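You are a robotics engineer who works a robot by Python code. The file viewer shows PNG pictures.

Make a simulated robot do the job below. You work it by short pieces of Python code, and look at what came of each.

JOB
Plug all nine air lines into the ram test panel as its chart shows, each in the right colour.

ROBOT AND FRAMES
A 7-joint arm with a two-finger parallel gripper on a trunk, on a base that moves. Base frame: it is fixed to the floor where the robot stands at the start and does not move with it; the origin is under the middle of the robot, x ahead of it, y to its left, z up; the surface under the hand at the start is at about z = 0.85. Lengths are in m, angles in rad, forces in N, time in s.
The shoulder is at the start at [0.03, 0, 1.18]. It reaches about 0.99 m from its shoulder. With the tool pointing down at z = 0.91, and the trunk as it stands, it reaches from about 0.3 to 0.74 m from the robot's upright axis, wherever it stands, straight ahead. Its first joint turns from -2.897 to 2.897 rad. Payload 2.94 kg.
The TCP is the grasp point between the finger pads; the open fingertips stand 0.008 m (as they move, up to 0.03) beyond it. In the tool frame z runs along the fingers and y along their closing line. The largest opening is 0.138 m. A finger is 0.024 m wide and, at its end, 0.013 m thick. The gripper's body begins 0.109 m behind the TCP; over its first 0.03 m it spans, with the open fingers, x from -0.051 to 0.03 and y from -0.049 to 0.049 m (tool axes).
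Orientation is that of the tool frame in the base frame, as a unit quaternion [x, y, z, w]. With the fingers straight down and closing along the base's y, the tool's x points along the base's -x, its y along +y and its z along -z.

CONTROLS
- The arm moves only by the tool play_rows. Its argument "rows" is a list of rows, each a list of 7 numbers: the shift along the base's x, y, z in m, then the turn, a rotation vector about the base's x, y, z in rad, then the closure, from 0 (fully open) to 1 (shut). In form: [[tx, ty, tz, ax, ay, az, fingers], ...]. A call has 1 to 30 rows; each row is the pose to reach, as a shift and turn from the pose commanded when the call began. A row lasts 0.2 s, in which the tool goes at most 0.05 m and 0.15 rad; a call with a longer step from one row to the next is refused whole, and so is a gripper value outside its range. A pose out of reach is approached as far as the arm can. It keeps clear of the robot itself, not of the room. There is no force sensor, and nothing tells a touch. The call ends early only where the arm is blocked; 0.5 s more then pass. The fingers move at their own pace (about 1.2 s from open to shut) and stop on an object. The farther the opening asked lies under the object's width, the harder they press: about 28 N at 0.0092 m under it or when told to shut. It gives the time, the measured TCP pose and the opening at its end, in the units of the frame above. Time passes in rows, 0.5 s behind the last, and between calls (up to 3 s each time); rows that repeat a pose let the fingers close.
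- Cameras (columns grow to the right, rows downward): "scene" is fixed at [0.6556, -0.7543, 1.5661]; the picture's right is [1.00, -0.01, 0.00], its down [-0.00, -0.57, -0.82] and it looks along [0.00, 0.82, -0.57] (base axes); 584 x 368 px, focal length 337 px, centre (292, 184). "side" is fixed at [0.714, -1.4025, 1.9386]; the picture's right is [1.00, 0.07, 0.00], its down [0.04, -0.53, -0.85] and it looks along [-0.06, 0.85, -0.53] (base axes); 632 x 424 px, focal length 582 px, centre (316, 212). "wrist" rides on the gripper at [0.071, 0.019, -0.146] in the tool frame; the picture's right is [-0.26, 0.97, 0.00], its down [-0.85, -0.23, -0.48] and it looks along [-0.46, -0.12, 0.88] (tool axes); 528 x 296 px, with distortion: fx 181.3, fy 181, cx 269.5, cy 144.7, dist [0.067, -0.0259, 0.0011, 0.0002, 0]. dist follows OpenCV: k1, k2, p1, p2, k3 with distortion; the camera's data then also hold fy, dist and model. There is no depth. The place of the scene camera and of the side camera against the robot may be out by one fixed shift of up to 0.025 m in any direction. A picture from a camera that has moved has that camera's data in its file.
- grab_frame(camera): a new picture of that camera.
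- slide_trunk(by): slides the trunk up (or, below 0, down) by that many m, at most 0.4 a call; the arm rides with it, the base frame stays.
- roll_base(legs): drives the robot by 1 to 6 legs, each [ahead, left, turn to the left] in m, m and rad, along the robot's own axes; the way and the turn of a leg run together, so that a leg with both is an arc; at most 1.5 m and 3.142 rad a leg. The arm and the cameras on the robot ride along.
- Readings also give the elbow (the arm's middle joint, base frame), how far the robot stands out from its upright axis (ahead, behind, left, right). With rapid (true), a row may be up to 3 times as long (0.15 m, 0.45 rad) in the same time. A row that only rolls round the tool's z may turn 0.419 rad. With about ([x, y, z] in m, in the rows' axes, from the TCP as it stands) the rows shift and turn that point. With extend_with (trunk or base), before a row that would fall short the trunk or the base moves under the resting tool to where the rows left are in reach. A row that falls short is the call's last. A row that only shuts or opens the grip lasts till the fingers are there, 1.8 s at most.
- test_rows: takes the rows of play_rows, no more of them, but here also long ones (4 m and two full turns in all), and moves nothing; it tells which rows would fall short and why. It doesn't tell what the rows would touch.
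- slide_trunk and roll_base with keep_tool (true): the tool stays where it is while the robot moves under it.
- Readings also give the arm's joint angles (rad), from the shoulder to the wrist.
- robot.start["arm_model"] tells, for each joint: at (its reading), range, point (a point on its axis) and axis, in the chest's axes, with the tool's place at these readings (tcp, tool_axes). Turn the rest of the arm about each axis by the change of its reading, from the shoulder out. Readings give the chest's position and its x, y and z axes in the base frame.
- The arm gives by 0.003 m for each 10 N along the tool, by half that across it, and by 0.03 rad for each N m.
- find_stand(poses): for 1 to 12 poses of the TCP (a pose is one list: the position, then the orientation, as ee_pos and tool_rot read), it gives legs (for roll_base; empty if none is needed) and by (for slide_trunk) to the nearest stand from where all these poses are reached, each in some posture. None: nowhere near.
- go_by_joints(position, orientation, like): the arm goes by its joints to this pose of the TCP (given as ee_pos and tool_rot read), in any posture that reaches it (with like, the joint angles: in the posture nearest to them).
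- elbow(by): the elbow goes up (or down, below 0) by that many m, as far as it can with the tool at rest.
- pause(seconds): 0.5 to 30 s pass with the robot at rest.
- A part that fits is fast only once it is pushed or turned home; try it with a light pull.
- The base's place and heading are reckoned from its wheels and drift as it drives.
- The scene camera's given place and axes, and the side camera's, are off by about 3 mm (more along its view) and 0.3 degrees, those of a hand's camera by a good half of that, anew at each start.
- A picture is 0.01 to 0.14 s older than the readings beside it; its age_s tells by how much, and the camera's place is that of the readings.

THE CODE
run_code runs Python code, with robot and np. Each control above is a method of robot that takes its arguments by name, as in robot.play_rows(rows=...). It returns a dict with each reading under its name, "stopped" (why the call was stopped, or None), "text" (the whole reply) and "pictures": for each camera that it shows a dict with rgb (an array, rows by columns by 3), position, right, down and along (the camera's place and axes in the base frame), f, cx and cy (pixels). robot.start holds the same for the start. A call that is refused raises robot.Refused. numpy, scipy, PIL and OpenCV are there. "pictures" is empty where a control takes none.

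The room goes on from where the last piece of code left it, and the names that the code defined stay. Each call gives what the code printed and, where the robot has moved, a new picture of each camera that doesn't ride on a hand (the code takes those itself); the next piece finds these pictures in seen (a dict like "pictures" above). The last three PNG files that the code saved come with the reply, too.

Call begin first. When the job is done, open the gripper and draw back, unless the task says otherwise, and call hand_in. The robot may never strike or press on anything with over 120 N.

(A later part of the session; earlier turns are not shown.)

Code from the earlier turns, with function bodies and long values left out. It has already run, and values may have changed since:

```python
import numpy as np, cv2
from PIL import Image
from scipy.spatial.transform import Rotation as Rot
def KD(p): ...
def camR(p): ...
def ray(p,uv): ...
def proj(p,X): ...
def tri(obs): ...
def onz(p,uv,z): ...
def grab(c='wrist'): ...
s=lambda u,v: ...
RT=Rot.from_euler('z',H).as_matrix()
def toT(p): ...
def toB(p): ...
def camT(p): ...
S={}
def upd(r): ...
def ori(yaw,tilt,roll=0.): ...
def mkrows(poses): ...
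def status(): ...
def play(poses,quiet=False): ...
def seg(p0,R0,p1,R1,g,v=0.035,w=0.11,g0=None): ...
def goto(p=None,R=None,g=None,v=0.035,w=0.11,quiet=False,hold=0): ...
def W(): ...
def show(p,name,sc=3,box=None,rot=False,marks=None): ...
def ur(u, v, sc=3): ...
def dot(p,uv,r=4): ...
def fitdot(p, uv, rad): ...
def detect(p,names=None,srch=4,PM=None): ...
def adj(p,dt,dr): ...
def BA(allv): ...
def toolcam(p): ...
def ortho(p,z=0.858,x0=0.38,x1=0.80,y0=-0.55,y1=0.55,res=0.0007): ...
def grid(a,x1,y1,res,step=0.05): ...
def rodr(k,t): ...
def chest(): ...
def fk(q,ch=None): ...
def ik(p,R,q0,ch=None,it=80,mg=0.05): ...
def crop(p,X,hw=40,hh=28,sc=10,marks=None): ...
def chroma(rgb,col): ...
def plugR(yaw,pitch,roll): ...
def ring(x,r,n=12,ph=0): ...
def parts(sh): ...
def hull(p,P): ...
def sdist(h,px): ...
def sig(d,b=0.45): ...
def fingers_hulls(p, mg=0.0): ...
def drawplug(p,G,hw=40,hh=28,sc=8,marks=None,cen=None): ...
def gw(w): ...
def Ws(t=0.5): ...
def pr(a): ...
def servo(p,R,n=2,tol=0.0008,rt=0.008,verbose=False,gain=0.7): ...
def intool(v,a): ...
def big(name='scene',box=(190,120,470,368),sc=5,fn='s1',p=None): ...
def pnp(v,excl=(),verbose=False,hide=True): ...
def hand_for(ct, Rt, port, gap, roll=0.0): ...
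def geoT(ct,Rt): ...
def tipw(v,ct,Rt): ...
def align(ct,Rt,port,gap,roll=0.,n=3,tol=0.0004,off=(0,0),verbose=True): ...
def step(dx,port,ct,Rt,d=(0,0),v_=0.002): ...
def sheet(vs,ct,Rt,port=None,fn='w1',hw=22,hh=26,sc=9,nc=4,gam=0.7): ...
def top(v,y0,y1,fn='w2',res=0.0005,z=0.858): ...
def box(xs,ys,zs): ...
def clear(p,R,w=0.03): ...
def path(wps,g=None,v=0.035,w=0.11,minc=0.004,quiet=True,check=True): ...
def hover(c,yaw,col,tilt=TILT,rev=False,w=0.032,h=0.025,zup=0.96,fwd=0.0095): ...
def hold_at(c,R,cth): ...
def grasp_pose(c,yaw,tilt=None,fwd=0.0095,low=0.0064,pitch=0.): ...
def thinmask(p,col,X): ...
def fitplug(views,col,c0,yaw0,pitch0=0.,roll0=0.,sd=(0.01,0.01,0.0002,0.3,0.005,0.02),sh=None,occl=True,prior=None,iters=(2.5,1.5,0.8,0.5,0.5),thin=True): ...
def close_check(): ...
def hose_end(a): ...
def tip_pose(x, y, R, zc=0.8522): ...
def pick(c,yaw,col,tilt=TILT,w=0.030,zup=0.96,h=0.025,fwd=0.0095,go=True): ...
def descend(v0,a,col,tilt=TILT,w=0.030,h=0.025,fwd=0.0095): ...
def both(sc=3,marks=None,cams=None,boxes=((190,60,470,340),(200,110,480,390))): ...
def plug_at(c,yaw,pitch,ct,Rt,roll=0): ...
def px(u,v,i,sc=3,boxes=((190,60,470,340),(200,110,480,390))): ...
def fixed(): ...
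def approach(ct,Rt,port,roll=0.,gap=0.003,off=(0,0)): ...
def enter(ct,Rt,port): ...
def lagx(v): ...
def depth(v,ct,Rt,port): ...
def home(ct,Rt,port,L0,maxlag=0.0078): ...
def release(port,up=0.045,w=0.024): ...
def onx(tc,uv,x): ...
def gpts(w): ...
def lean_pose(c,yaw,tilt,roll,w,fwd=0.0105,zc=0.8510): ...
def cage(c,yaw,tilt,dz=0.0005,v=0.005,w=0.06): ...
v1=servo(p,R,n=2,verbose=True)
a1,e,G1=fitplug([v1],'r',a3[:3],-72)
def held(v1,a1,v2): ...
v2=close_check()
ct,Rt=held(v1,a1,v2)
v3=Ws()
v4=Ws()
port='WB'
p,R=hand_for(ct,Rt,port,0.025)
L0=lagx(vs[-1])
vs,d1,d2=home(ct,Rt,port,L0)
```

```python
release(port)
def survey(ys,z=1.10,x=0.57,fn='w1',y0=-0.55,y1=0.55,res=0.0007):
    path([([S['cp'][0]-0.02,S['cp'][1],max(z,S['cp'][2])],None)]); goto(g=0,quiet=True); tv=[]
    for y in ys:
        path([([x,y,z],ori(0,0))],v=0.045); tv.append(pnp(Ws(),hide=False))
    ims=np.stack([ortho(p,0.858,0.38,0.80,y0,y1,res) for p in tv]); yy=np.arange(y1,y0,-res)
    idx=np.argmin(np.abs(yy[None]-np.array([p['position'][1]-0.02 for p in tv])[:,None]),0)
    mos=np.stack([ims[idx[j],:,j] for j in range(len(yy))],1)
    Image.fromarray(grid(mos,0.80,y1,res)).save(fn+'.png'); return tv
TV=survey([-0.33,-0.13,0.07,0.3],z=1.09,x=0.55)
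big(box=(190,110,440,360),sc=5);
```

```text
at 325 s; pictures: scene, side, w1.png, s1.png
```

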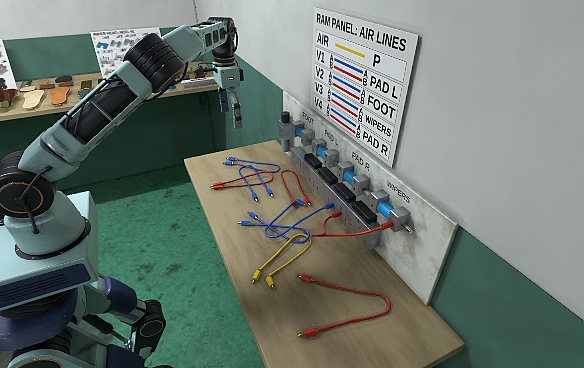

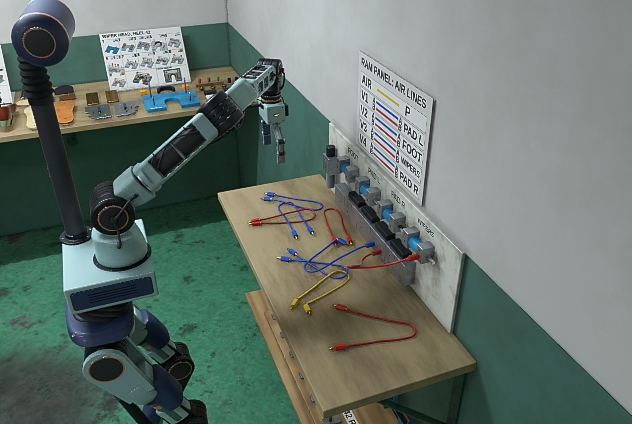

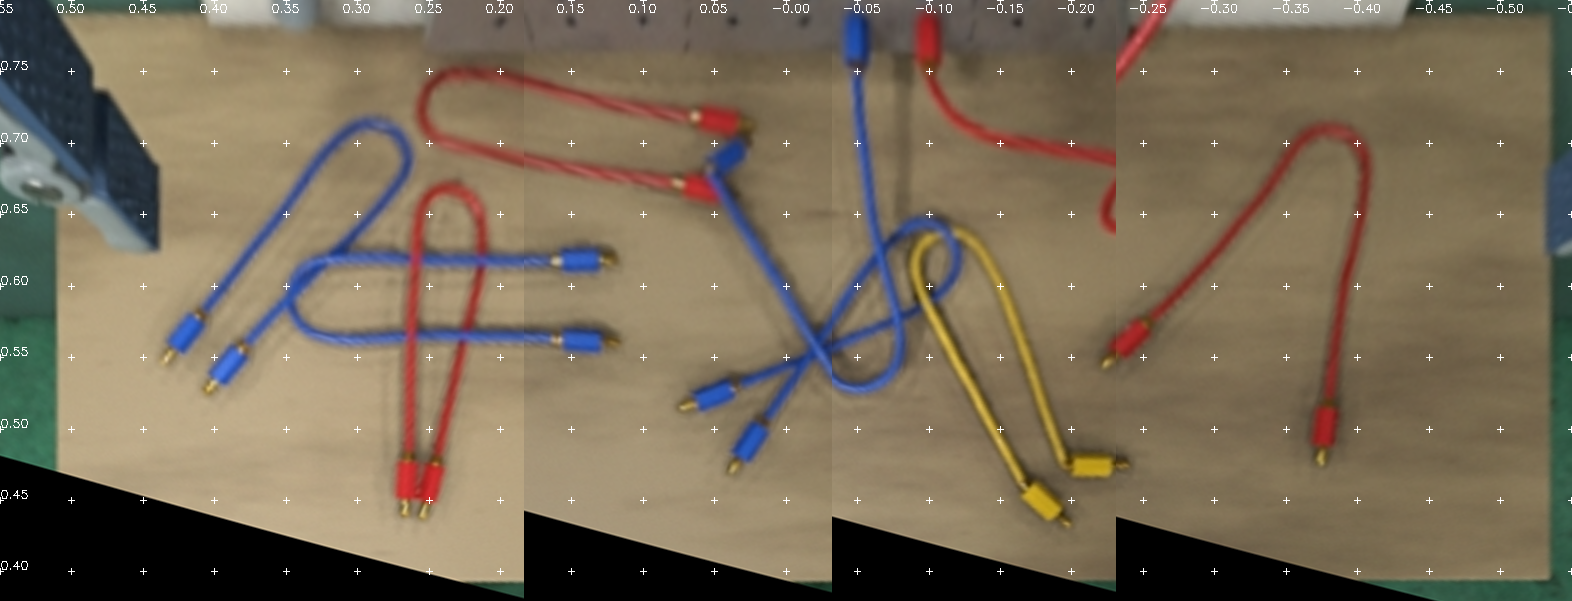

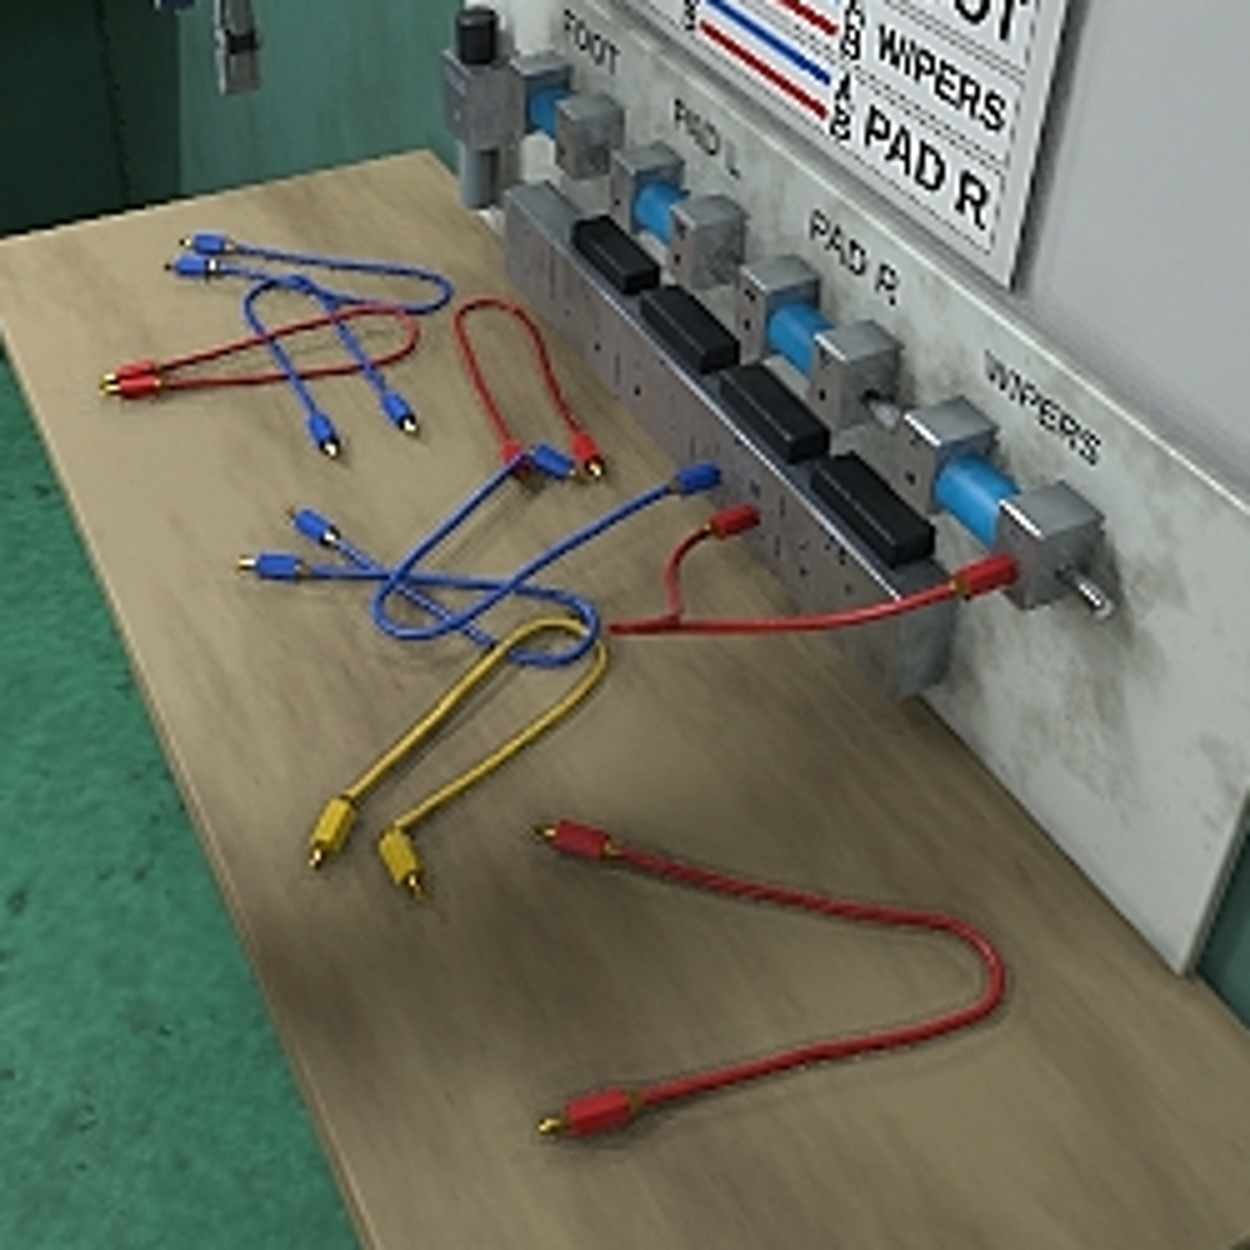

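```python
path([([0.62,-0.20,1.10],ori(0,0))],v=0.045); vA=pnp(Ws(),hide=False)
path([([0.52,-0.17,1.03],ori(0,45))],v=0.045); vB=pnp(Ws(),hide=False)
Image.fromarray(np.vstack([show(vA,None,rot=True),show(vB,None,rot=True)])).save('w1.png')
```

```text
at 331 s; pictures: scene, side, w1.png
```

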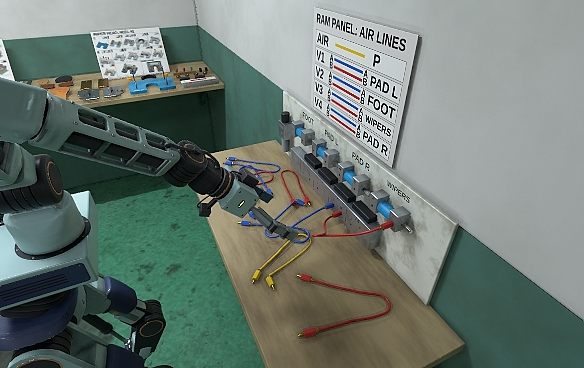

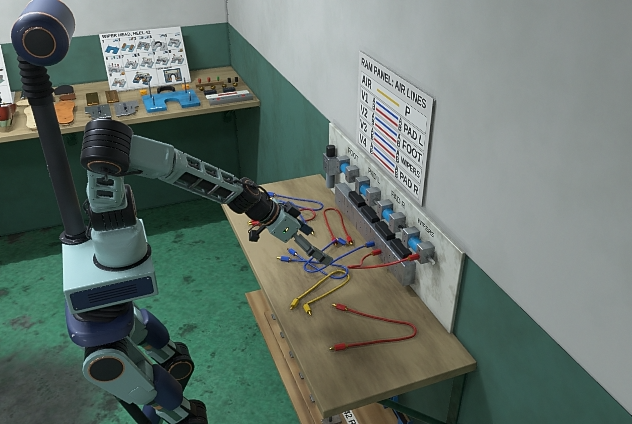

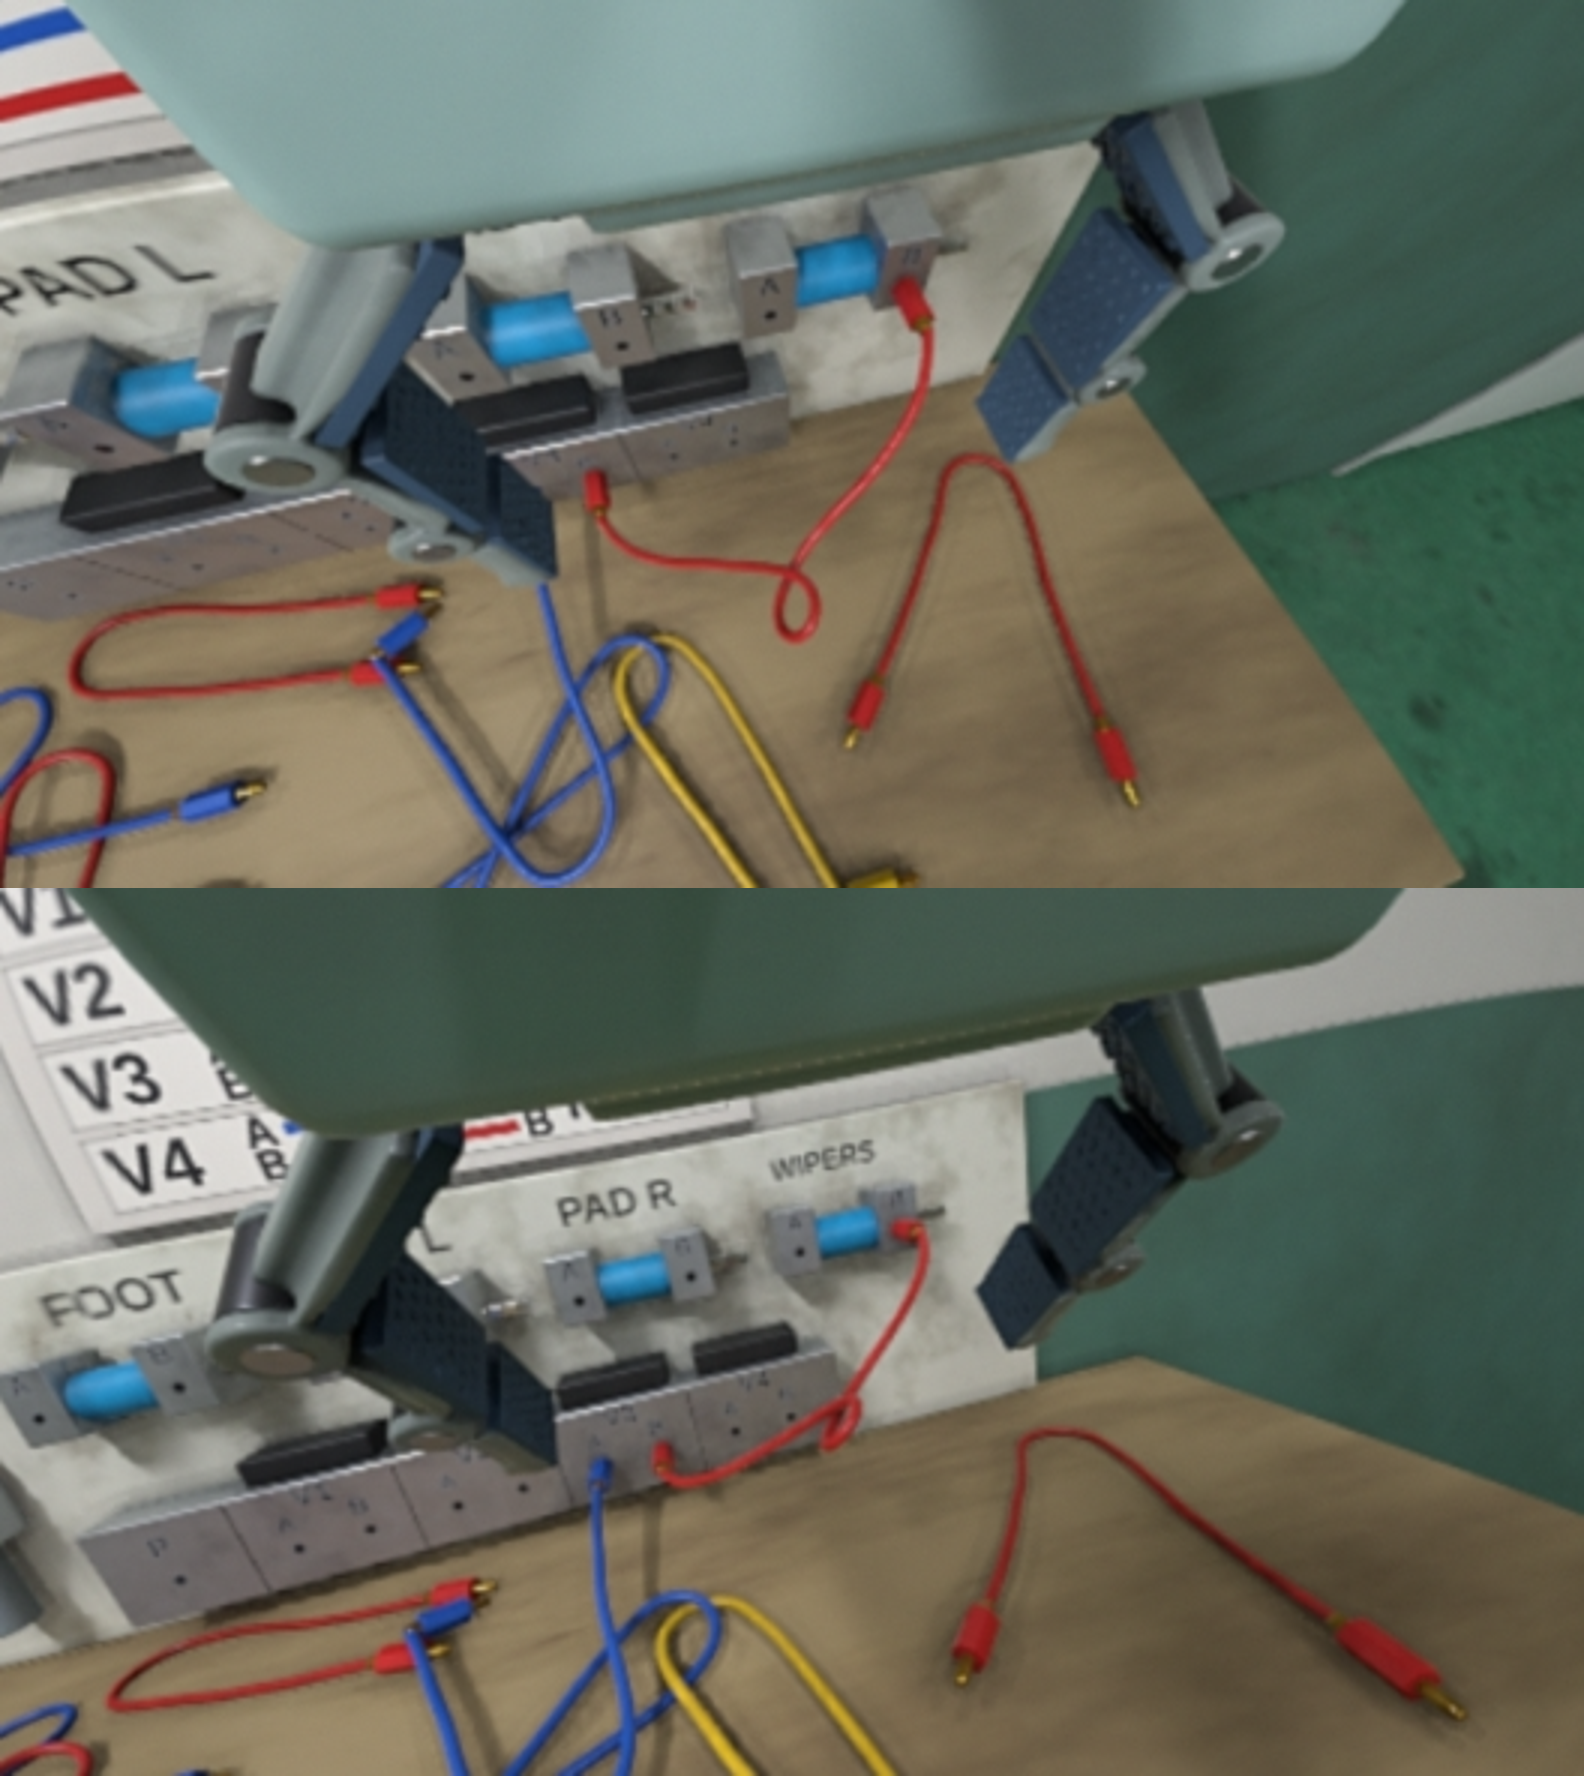

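```python
for nm,(a,b) in dict(cross=((793,572),(843,1405)),tip=((795,637),(832,1445)),right=((816,608),(858,1415)),left=((778,608),(830,1425)),low1=((660,558),(705,1478))).items():
    print(nm,tri([(vA,ur(*a)),(vB,ur(b[0],b[1]-888))]))
Image.fromarray(np.hstack([show(vA,None,sc=12,box=(235,65,295,125),rot=True),show(vB,None,sc=12,box=(220,92,280,152),rot=True)])).save('w1.png')
```

```text
cross (array([ 0.6297, -0.2115,  0.9583]), [0.0016158966757848206, 0.0016158966757847527])
tip (array([ 0.5991, -0.1995,  0.9541]), [0.00246391896484875, 0.0024639189648487784])
right (array([ 0.6084, -0.2152,  0.9612]), [0.0005873674037845999, 0.0005873674037846602])
left (array([ 0.6138, -0.199 ,  0.9572]), [0.001835027276876183, 0.0018350272768761994])
low1 (array([ 0.6736, -0.1334,  0.9125]), [0.003126481833221492, 0.0031264818332214224])
at 331 s; pictures: w1.png
```

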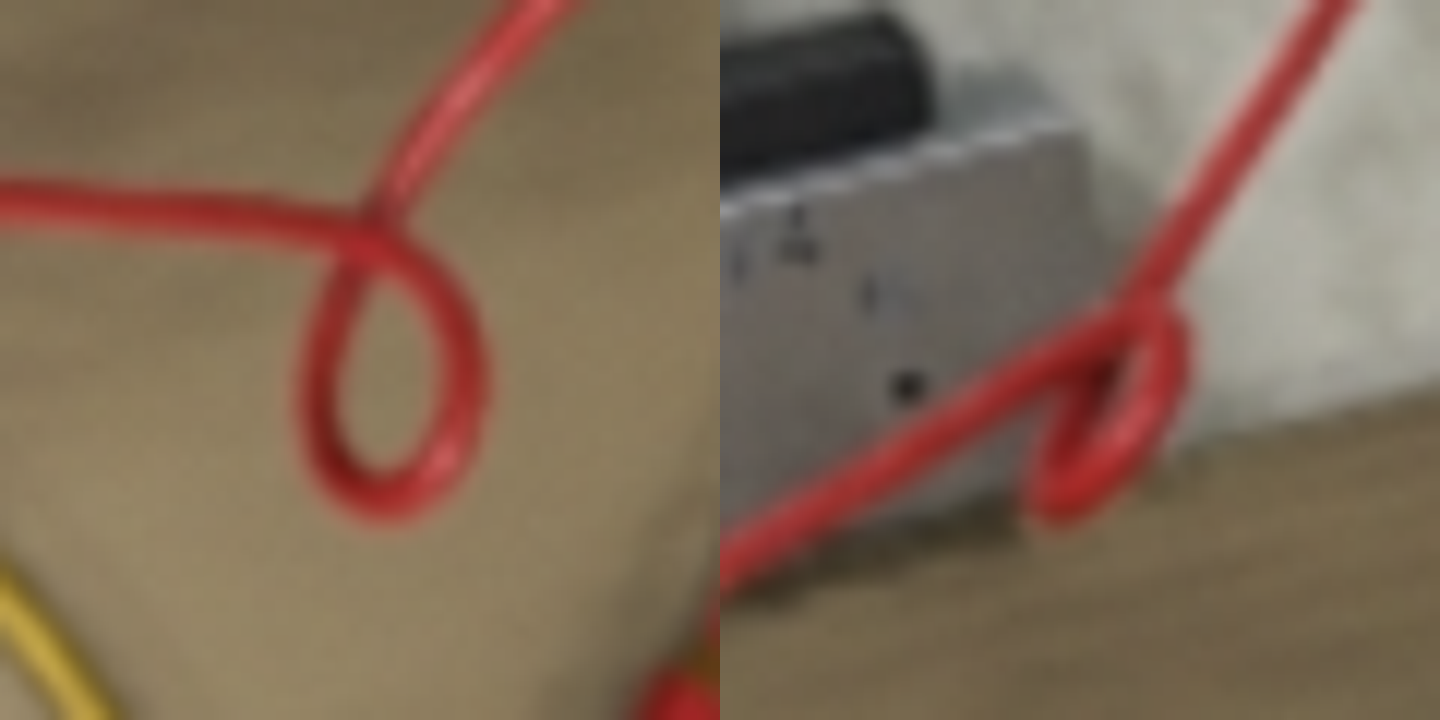

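```python
LC=np.array([0.610,-0.2065,0.958])
Rb=ori(-21,80); zt=Rb[:,2]
def Rr(d): return Rot.from_rotvec(zt*np.radians(d)).as_matrix()@Rb
pf=LC-zt*0.022
ps=seg(S['cp'],S['cR'],pf-zt*0.06,Rb,0)+seg(pf-zt*0.06,Rb,pf-zt*0.04,Rr(70),0)+seg(pf-zt*0.04,Rr(70),pf,Rr(70),0)
t=robot.test_rows(rows=mkrows([ps[-1]]+[(pf,Rr(d),0) for d in (20,-30,-80)])); print(t['text'])
goto(g=gw(0.035),quiet=True)
path([(pf-zt*0.06+[0,0,0.02],Rb),(pf-zt*0.03,Rr(70))],v=0.02); v=Ws(); print(status())
show(v,'w1',rot=True,marks=proj(v,[LC,[0.6297,-0.2115,0.9583],[0.5991,-0.1995,0.9541]]));
```

```text
would fall short: row 1, 2, 3, 4 (row 1: joint 2, 5 at its end (1 is at the shoulder); short by 0.037 m and 0.541 rad; another posture of the arm reaches the last pose; with extend_with the robot looks for a place from which the rows are in reach)
t=334.4 p=[ 0.53   -0.1788  1.0071] err_mm=[-32.2   9.3  40.1] roterr=[-1.093  0.541  0.454] w=0.0357 q=[ 1.69  2.05  1.56  2.52 -2.85  1.25  0.96]
at 334 s; pictures: scene, side, w1.png
```

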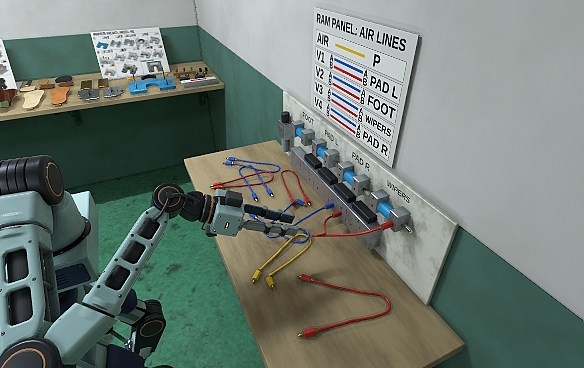

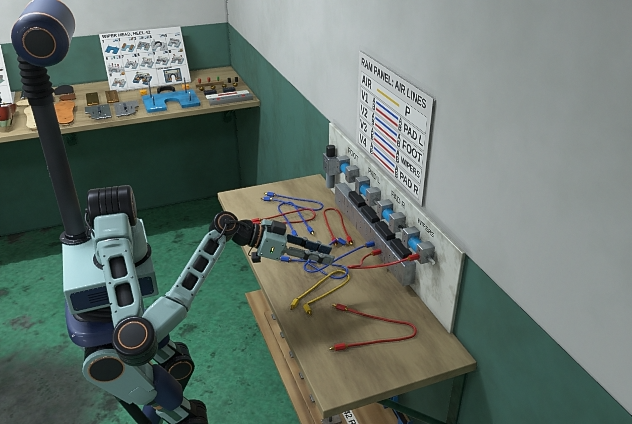

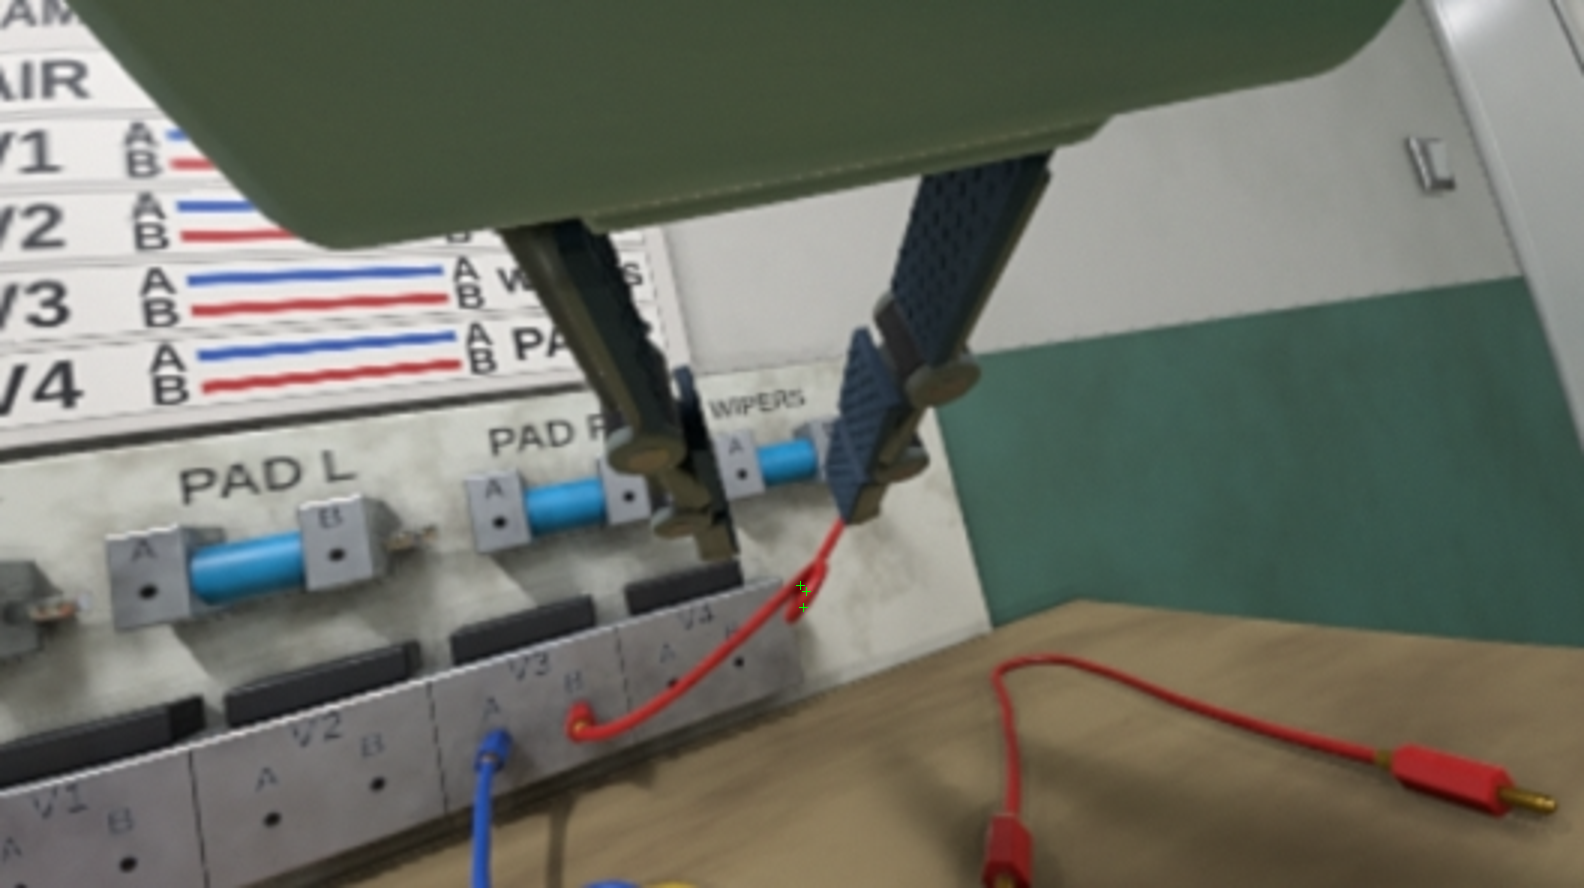

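```python
def sync(): S['cp']=S['p'].copy(); S['cR']=S['R'].copy()
sync()
def play(poses,quiet=False):
    i=0
    while i<len(poses):
        ch=poses[i:i+30]; n=len(ch)
        for k_,(p,R,g) in enumerate(ch):
            if Rot.from_matrix(R@S['cR'].T).magnitude()>2.8: n=k_;break
        ch=ch[:n]
        r=upd(robot.play_rows(rows=mkrows(ch)))
        S['cp']=np.array(ch[-1][0],float);S['cR']=ch[-1][1].copy();S['g']=ch[-1][2]
        if r['stopped'] or 'short' in r['text'] or np.linalg.norm(S['p']-S['cp'])>0.02 or Rot.from_matrix(S['R']@S['cR'].T).magnitude()>0.08:
            print('STOPPED',r['stopped'],'|',r['text'][:900]); sync(); raise RuntimeError('stopped or short')
        i+=n
    if not quiet: print(status())
    return True
def rows_ok(wps):
    t=robot.test_rows(rows=mkrows([(np.array(p,float),R,S['g']) for p,R in wps])); return t['text']
for q0 in ([0.3,0.5,0,2.2,0,-1.0,0],[0.6,0.5,0.3,2.2,0.3,-1.0,0],[0.0,0.5,-0.3,2.2,0,-1.0,0]):
    for d in (30,-150):
        q,ok=ik(pf,Rr(d),np.r_[q0[:6],np.radians(d)]); print(d,ok,np.round(q,2),fk(q)[2][3])
print(rows_ok([([0.55,-0.15,1.08],ori(0,30))]))
```

```text
30 True [ 0.31  0.88 -0.01  2.28  0.05 -1.42  0.53] [ 0.3158 -0.0927  1.3597]
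-150 True [ 0.31  0.88 -0.01  2.28  0.05 -1.42 -2.61] [ 0.3157 -0.0927  1.3598]
30 True [ 0.51  0.9   0.19  2.28  0.01 -1.42  0.37] [ 0.2975 -0.1423  1.3559]
-150 True [ 0.51  0.9   0.19  2.28  0.01 -1.42 -2.77] [ 0.2975 -0.1423  1.356 ]
30 True [ 0.09  0.9  -0.23  2.28  0.1  -1.41  0.71] [ 0.3316 -0.037   1.3544]
-150 True [ 0.09  0.9  -0.23  2.28  0.1  -1.41 -2.44] [ 0.3315 -0.037   1.3544]
every row is in reach
at 334 s; pictures: scene, side
```

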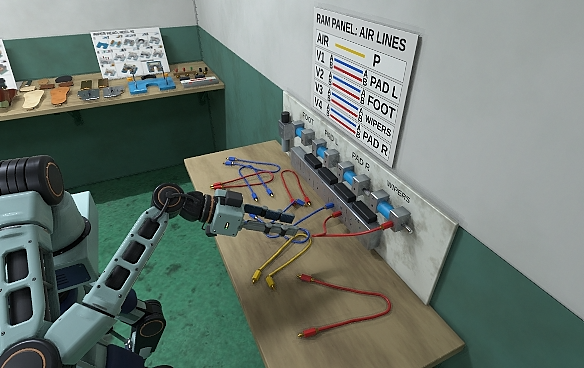

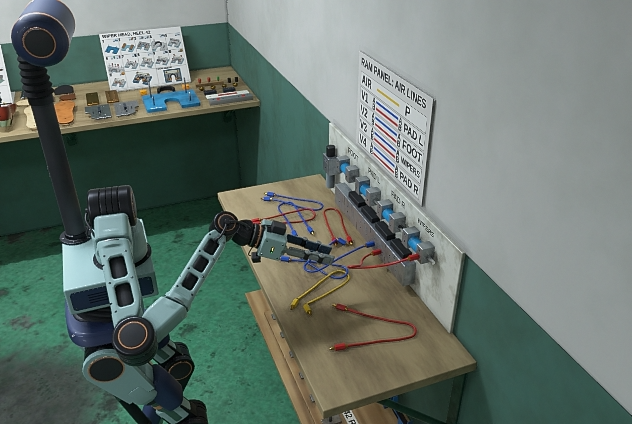

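```python
def gbj(p,R,like):
    r=robot.go_by_joints(position=list(map(float,toB(p))),orientation=list(map(float,Rot.from_matrix(RT@R).as_quat())),like=list(map(float,like))); upd(r)
    if r['stopped']: print(r['text'])
    S['cp']=np.array(p,float);S['cR']=R.copy(); print(status())
    if np.linalg.norm(S['p']-S['cp'])>0.01: sync(); raise RuntimeError('short')
path([([0.53,-0.15,1.09],ori(0,30)),([0.50,-0.12,1.16],ori(0,25))],v=0.03,w=0.08); print(status())
pu=np.array([0.52,-0.14,1.14]); Ru=ori(-15,50); q,ok=ik(pu,Ru,[0.3,0.4,0,2.2,0,-0.5,0]); print(q,ok)
gbj(pu,Ru,q)
print(rows_ok([(pf-zt*0.04+[0,0,0.03],Rr(30)),(pf-zt*0.03,Rr(30)),(pf,Rr(30)),(pf,Rr(-60)),(pf,Rr(-140))]))
```

```text
t=337.3 p=[ 0.4974 -0.1206  1.1604] err_mm=[-2.6 -0.6  0.4] roterr=[-0.003 -0.007 -0.004] w=0.0357 q=[ 1.35  1.31  2.11  1.98 -1.4   1.62  0.74]
[ 0.0256 -0.0572 -0.2541  2.3423 -0.195  -0.0184  0.1728] True
t=342.4 p=[ 0.5207 -0.1406  1.1403] err_mm=[ 0.7 -0.6  0.3] roterr=[-0.003 -0.001 -0.003] w=0.0357 q=[ 0.09 -0.05 -0.19  2.34 -0.16 -0.02  0.14]
every row is in reach
at 342 s; pictures: scene, side
```

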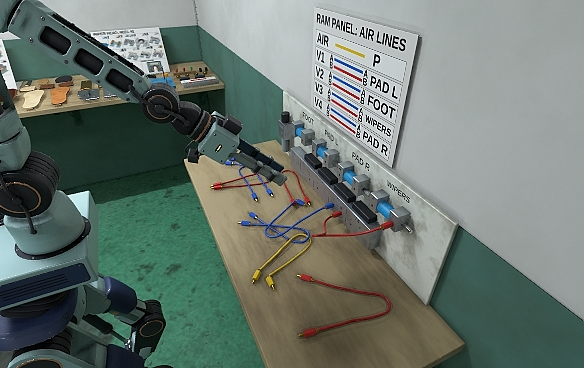

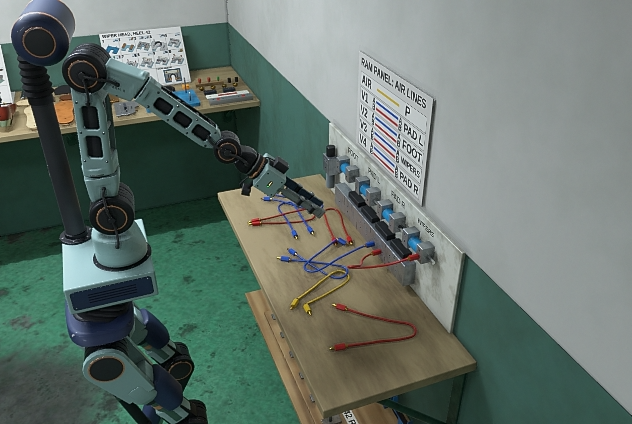

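```python
path([(pf-zt*0.04+[0,0,0.03],Rr(30)),(pf-zt*0.03,Rr(30))],v=0.02,w=0.08); v=Ws(); print(status())
ims=[crop(toolcam(v),[0,0,0.03],50,45,7,marks=proj(v,[LC]))]
path([(pf,Rr(30))],v=0.01); v=Ws(); print(status())
ims.append(crop(toolcam(v),[0,0,0.03],50,45,7,marks=proj(v,[LC])))
Image.fromarray(np.hstack(ims)).save('w1.png')
```

```text
t=345.8 p=[ 0.5625 -0.1898  0.9666] err_mm=[ 0.3 -1.7 -0.4] roterr=[ 0.001  0.    -0.002] w=0.0357 q=[ 0.13  0.88 -0.19  2.37  0.09 -1.48  0.68]
t=347.5 p=[ 0.5893 -0.1995  0.9608] err_mm=[-0.5 -0.8 -1. ] roterr=[-0.001 -0.001 -0.001] w=0.0357 q=[ 0.14  0.9  -0.19  2.28  0.08 -1.41  0.68]
at 347 s; pictures: scene, side, w1.png
```

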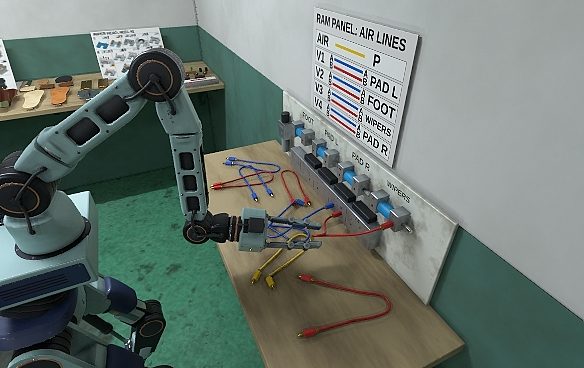

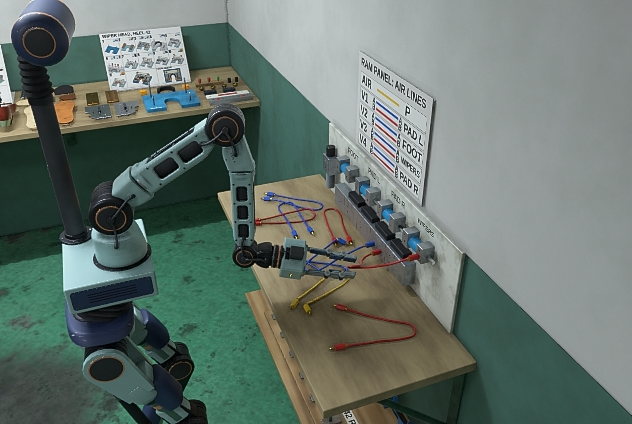

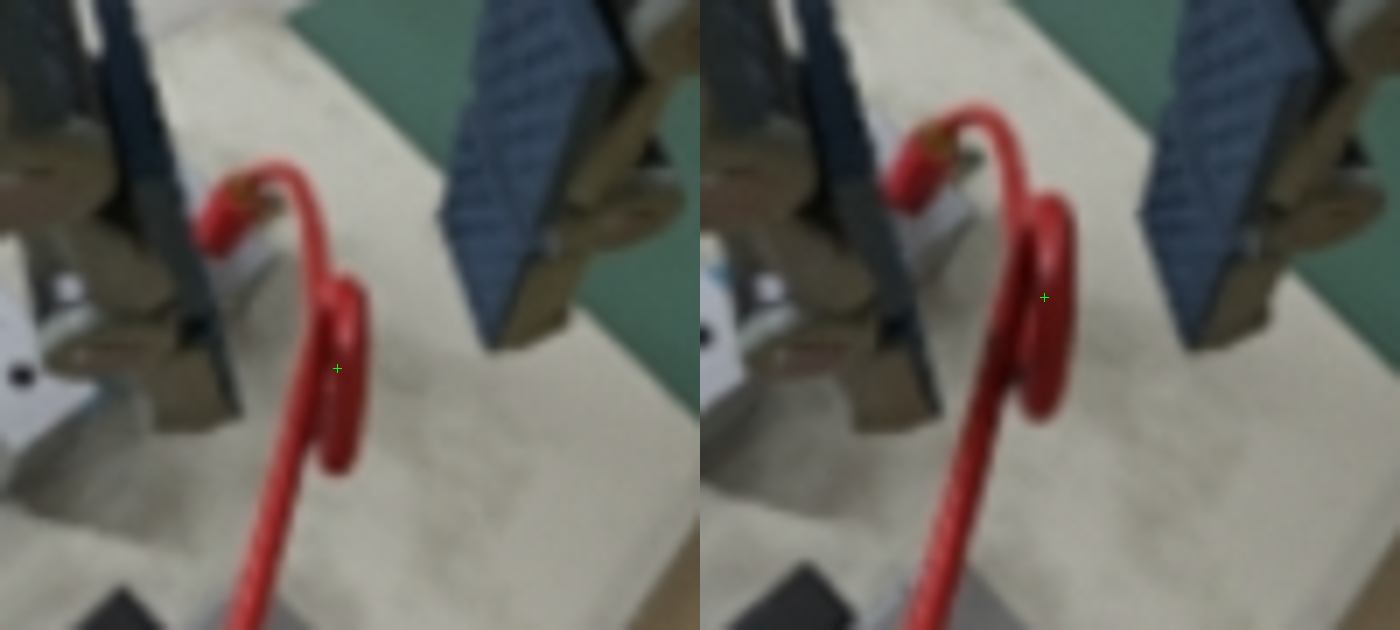

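```python
path([(pf+zt*0.005,Rr(30))],v=0.01); goto(g=gw(0.010),hold=1); vs=[Ws()]
for d in (-30,-85,-140):
    path([(pf+zt*0.005,Rr(d))],w=0.1); vs.append(Ws(0.5)); print(status())
Image.fromarray(np.vstack([np.hstack([show(v,None,sc=3,box=(140,20,400,260),rot=True) for v in vs[i:i+2]]) for i in (0,2)])).save('w1.png')
```

```text
t=348.9 p=[ 0.5945 -0.2016  0.9619] err_mm=[ 0.1 -1.1  0.9] roterr=[-0.001 -0.001 -0.001] w=0.0102 q=[ 0.14  0.9  -0.19  2.26  0.08 -1.4   0.67]
t=352.6 p=[ 0.5944 -0.2009  0.9602] err_mm=[ 0.1 -0.4 -0.8] roterr=[0.004 0.002 0.002] w=0.0102 q=[-0.18  0.99 -0.51  2.27  0.15 -1.36 -0.09]
t=355.5 p=[ 0.5942 -0.2003  0.9603] err_mm=[-0.2  0.2 -0.7] roterr=[ 0.002 -0.002 -0.003] w=0.0108 q=[-0.45  1.18 -0.79  2.26  0.22 -1.3  -0.74]
t=358.3 p=[ 0.594  -0.2006  0.9608] err_mm=[-0.3 -0.1 -0.2] roterr=[ 0.002  0.002 -0.005] w=0.0108 q=[-0.69  1.48 -1.04  2.27  0.27 -1.21 -1.3 ]
at 358 s; pictures: scene, side, w1.png
```

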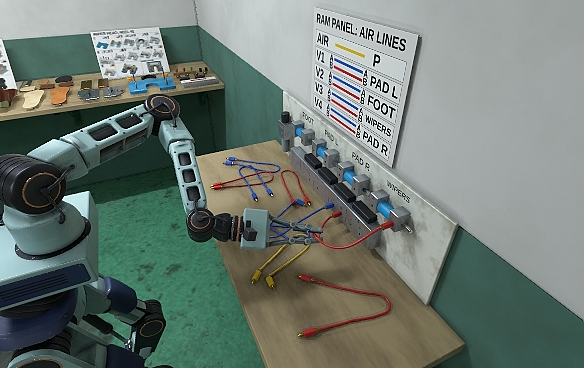

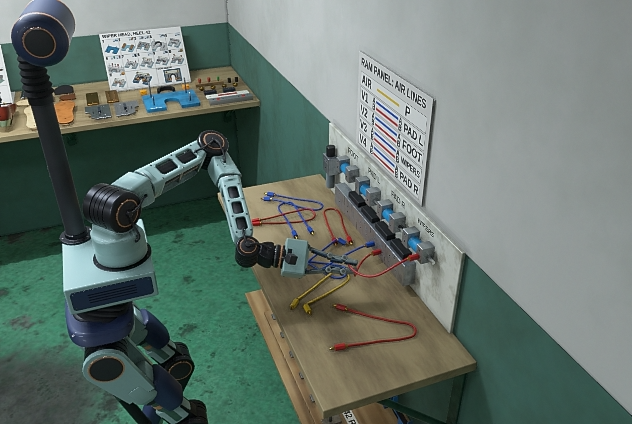

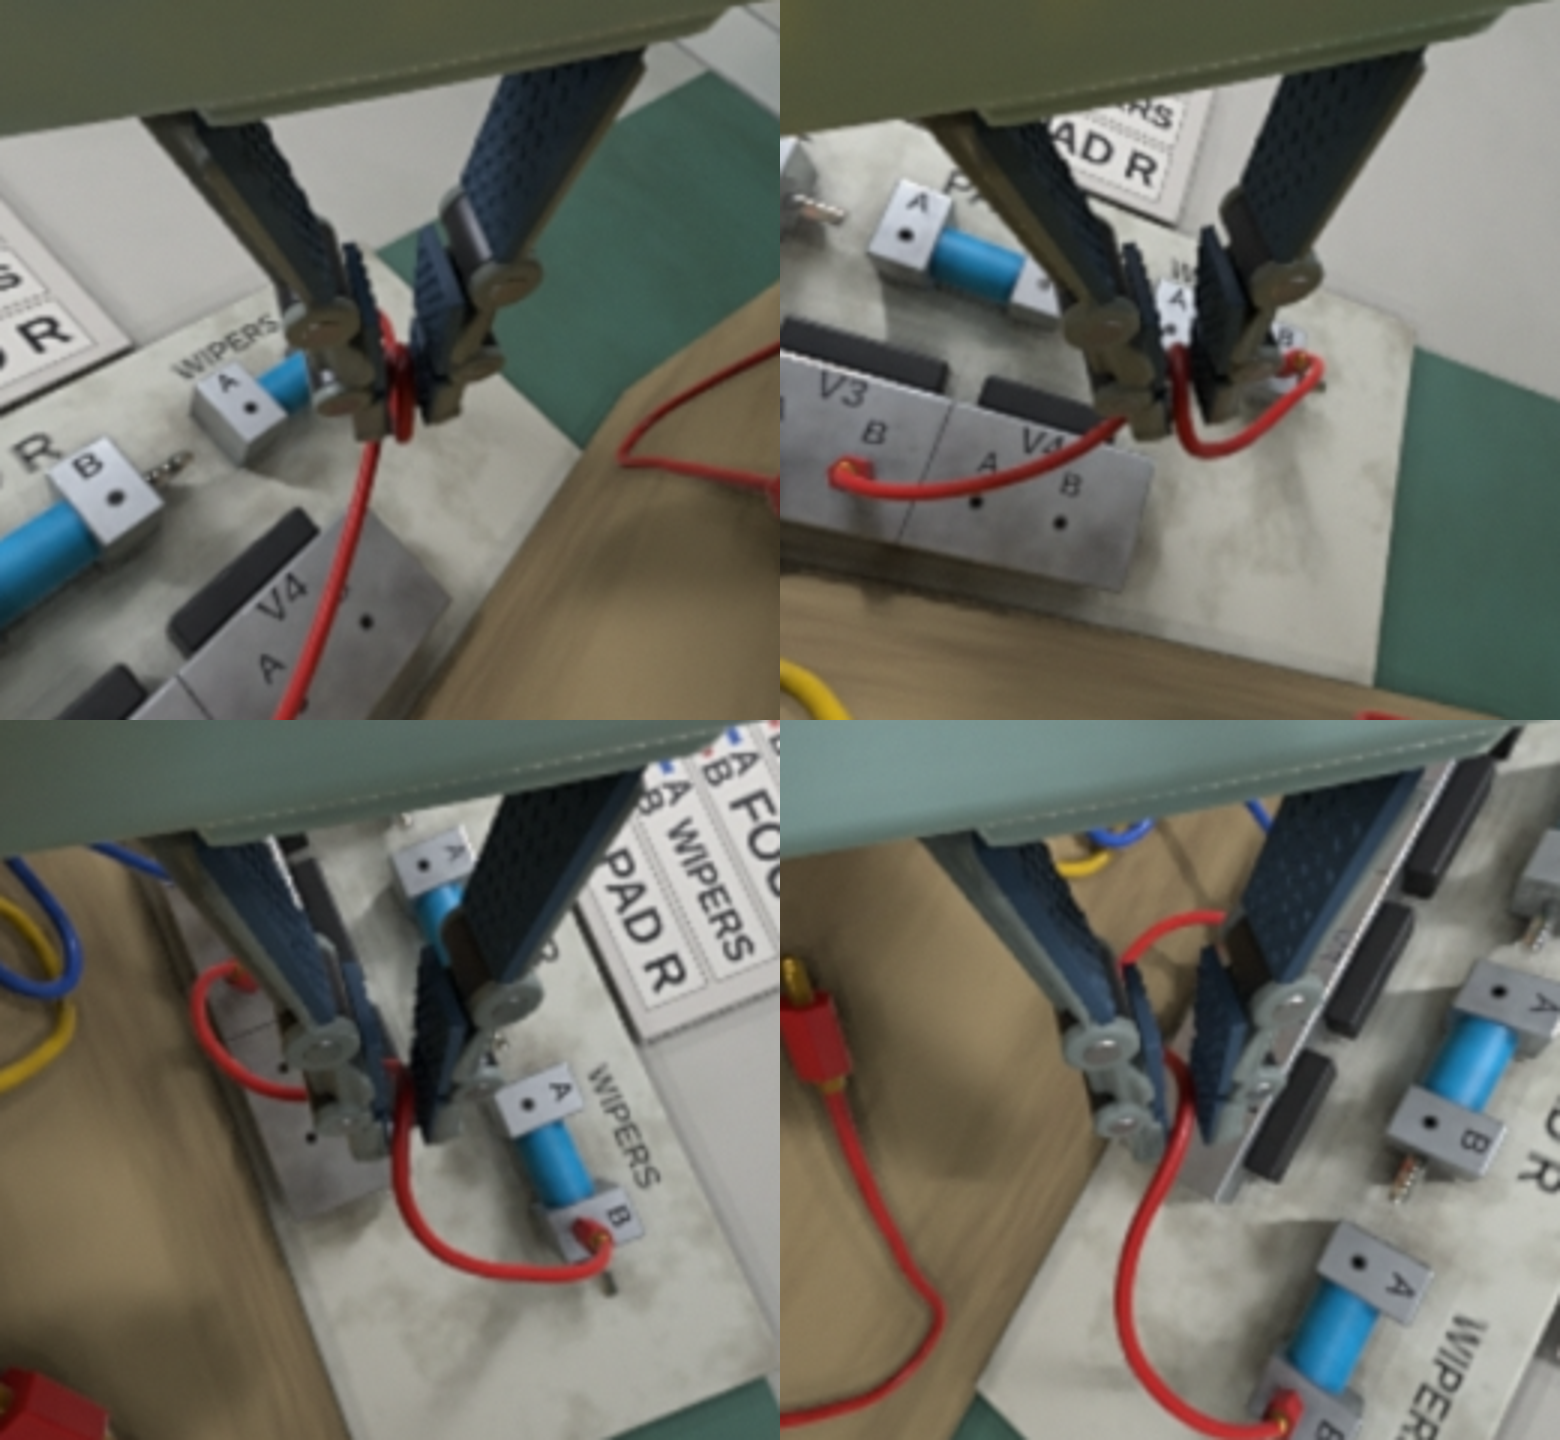

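```python
goto(g=gw(0.035),hold=1,quiet=True)
path([(pf-zt*0.085,None)],v=0.012)
path([(pf-zt*0.085+[0,0,0.08],Rr(-70)),([0.53,-0.15,1.10],ori(-10,50))],v=0.02,w=0.12); print(status())
path([([0.58,-0.2,1.10],ori(0,0))],v=0.03,w=0.1); goto(g=0); vA=pnp(Ws(),hide=False)
show(vA,'w1',rot=True);
```

```text
STOPPED None | time_s: 362.3
ee_pos: [0.618, -0.119, 0.9973]
tool_rot: [0.678, -0.355, 0.549, -0.334]
gripper_width: 0.0348
joint angles: [-0.744, 1.292, -0.979, 2.562, 0.262, -1.393, -1.073]
elbow: [0.2718, 0.1445, 1.2376]
out of reach, approached as far as the arm can: row 4 (row 4: joint 4 at its end (1 is at the shoulder); short by 0.008 m and 0.105 rad)
joints allow a turn about the tool's z of: [6.283, -1.745]
trunk travel left (down, up): [-0.378, 0.075]
robot x, y, heading: [0.0801, -0.1766, 0.429]
stands out: [0.552, 0.283, 0.291, 0.283]
chest position: [0.0814, -0.1803, 1.1574]
chest axes: [[0.9082, 0.4186, 0.0], [-0.4186, 0.9082, -0.0001], [0.0, 0.0001, 1.0]]
Traceback (most recent call last):
  File "code62", line 4, in <module>
    path([(pf-zt*0.085+[0,0,0.08],Rr(-70)),([0.53,-0.15,1.10],ori(-10,50))],v=0.02,w=0.12); print(status())
    ~~~~^^^^^^^^^^^^^^^^^^^^^^^^^^^^^^^^^^^^^^^^^^^^^^^^^^^^^^^^^^^^^^^^^^^^^^^^^^^^^^^^^^
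  File "code23", line 27, in path
    ok=play(ps,quiet)
  File "code58", line 14, in play
    print('STOPPED',r['stopped'],'|',r['text'][:900]); sync(); raise RuntimeError('stopped or short')
                                                               ^^^^^^^^^^^^^^^^^^^^^^^^^^^^^^^^^^^^^^
RuntimeError: stopped or short
at 362 s; pictures: scene, side
```

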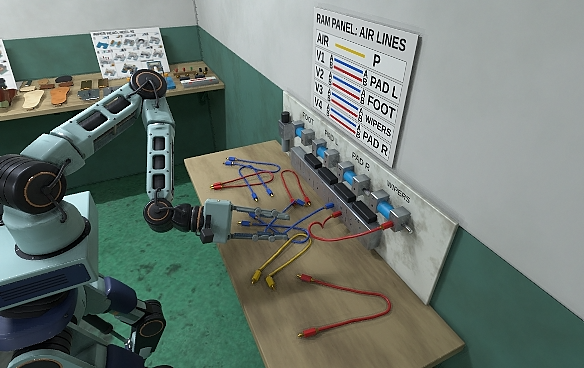

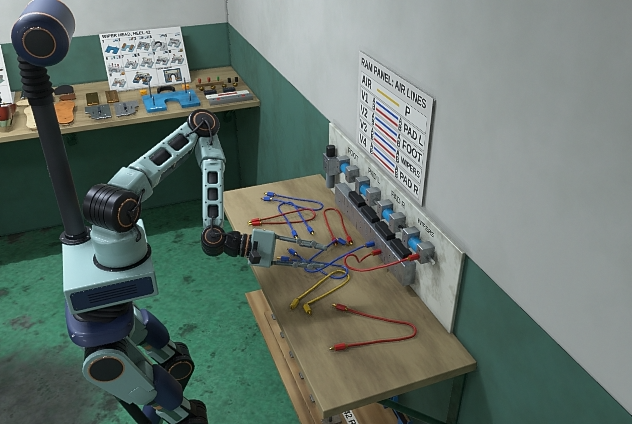

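```python
Rm=Rot.from_rotvec(ori(-15,60)[:,2]*np.radians(-80)).as_matrix()@ori(-15,60)
w_=[([0.56,-0.17,1.05],Rm),([0.57,-0.17,1.10],ori(-10,35)),([0.58,-0.2,1.10],ori(0,0))]
print(rows_ok(w_))
path(w_,v=0.025,w=0.1); goto(g=0); vA=pnp(Ws(),hide=False)
show(vA,'w1',rot=True); print(S['r']['chest position'])
```

```text
every row is in reach
t=369.9 p=[ 0.5825 -0.2001  1.1003] err_mm=[ 2.5 -0.1  0.3] roterr=[-0.    -0.002 -0.   ] w=0.138 q=[ 0.75  0.73  0.72  1.2  -0.47  1.38 -0.07]
[0.0815, -0.1804, 1.1576]
at 370 s; pictures: scene, side, w1.png
```

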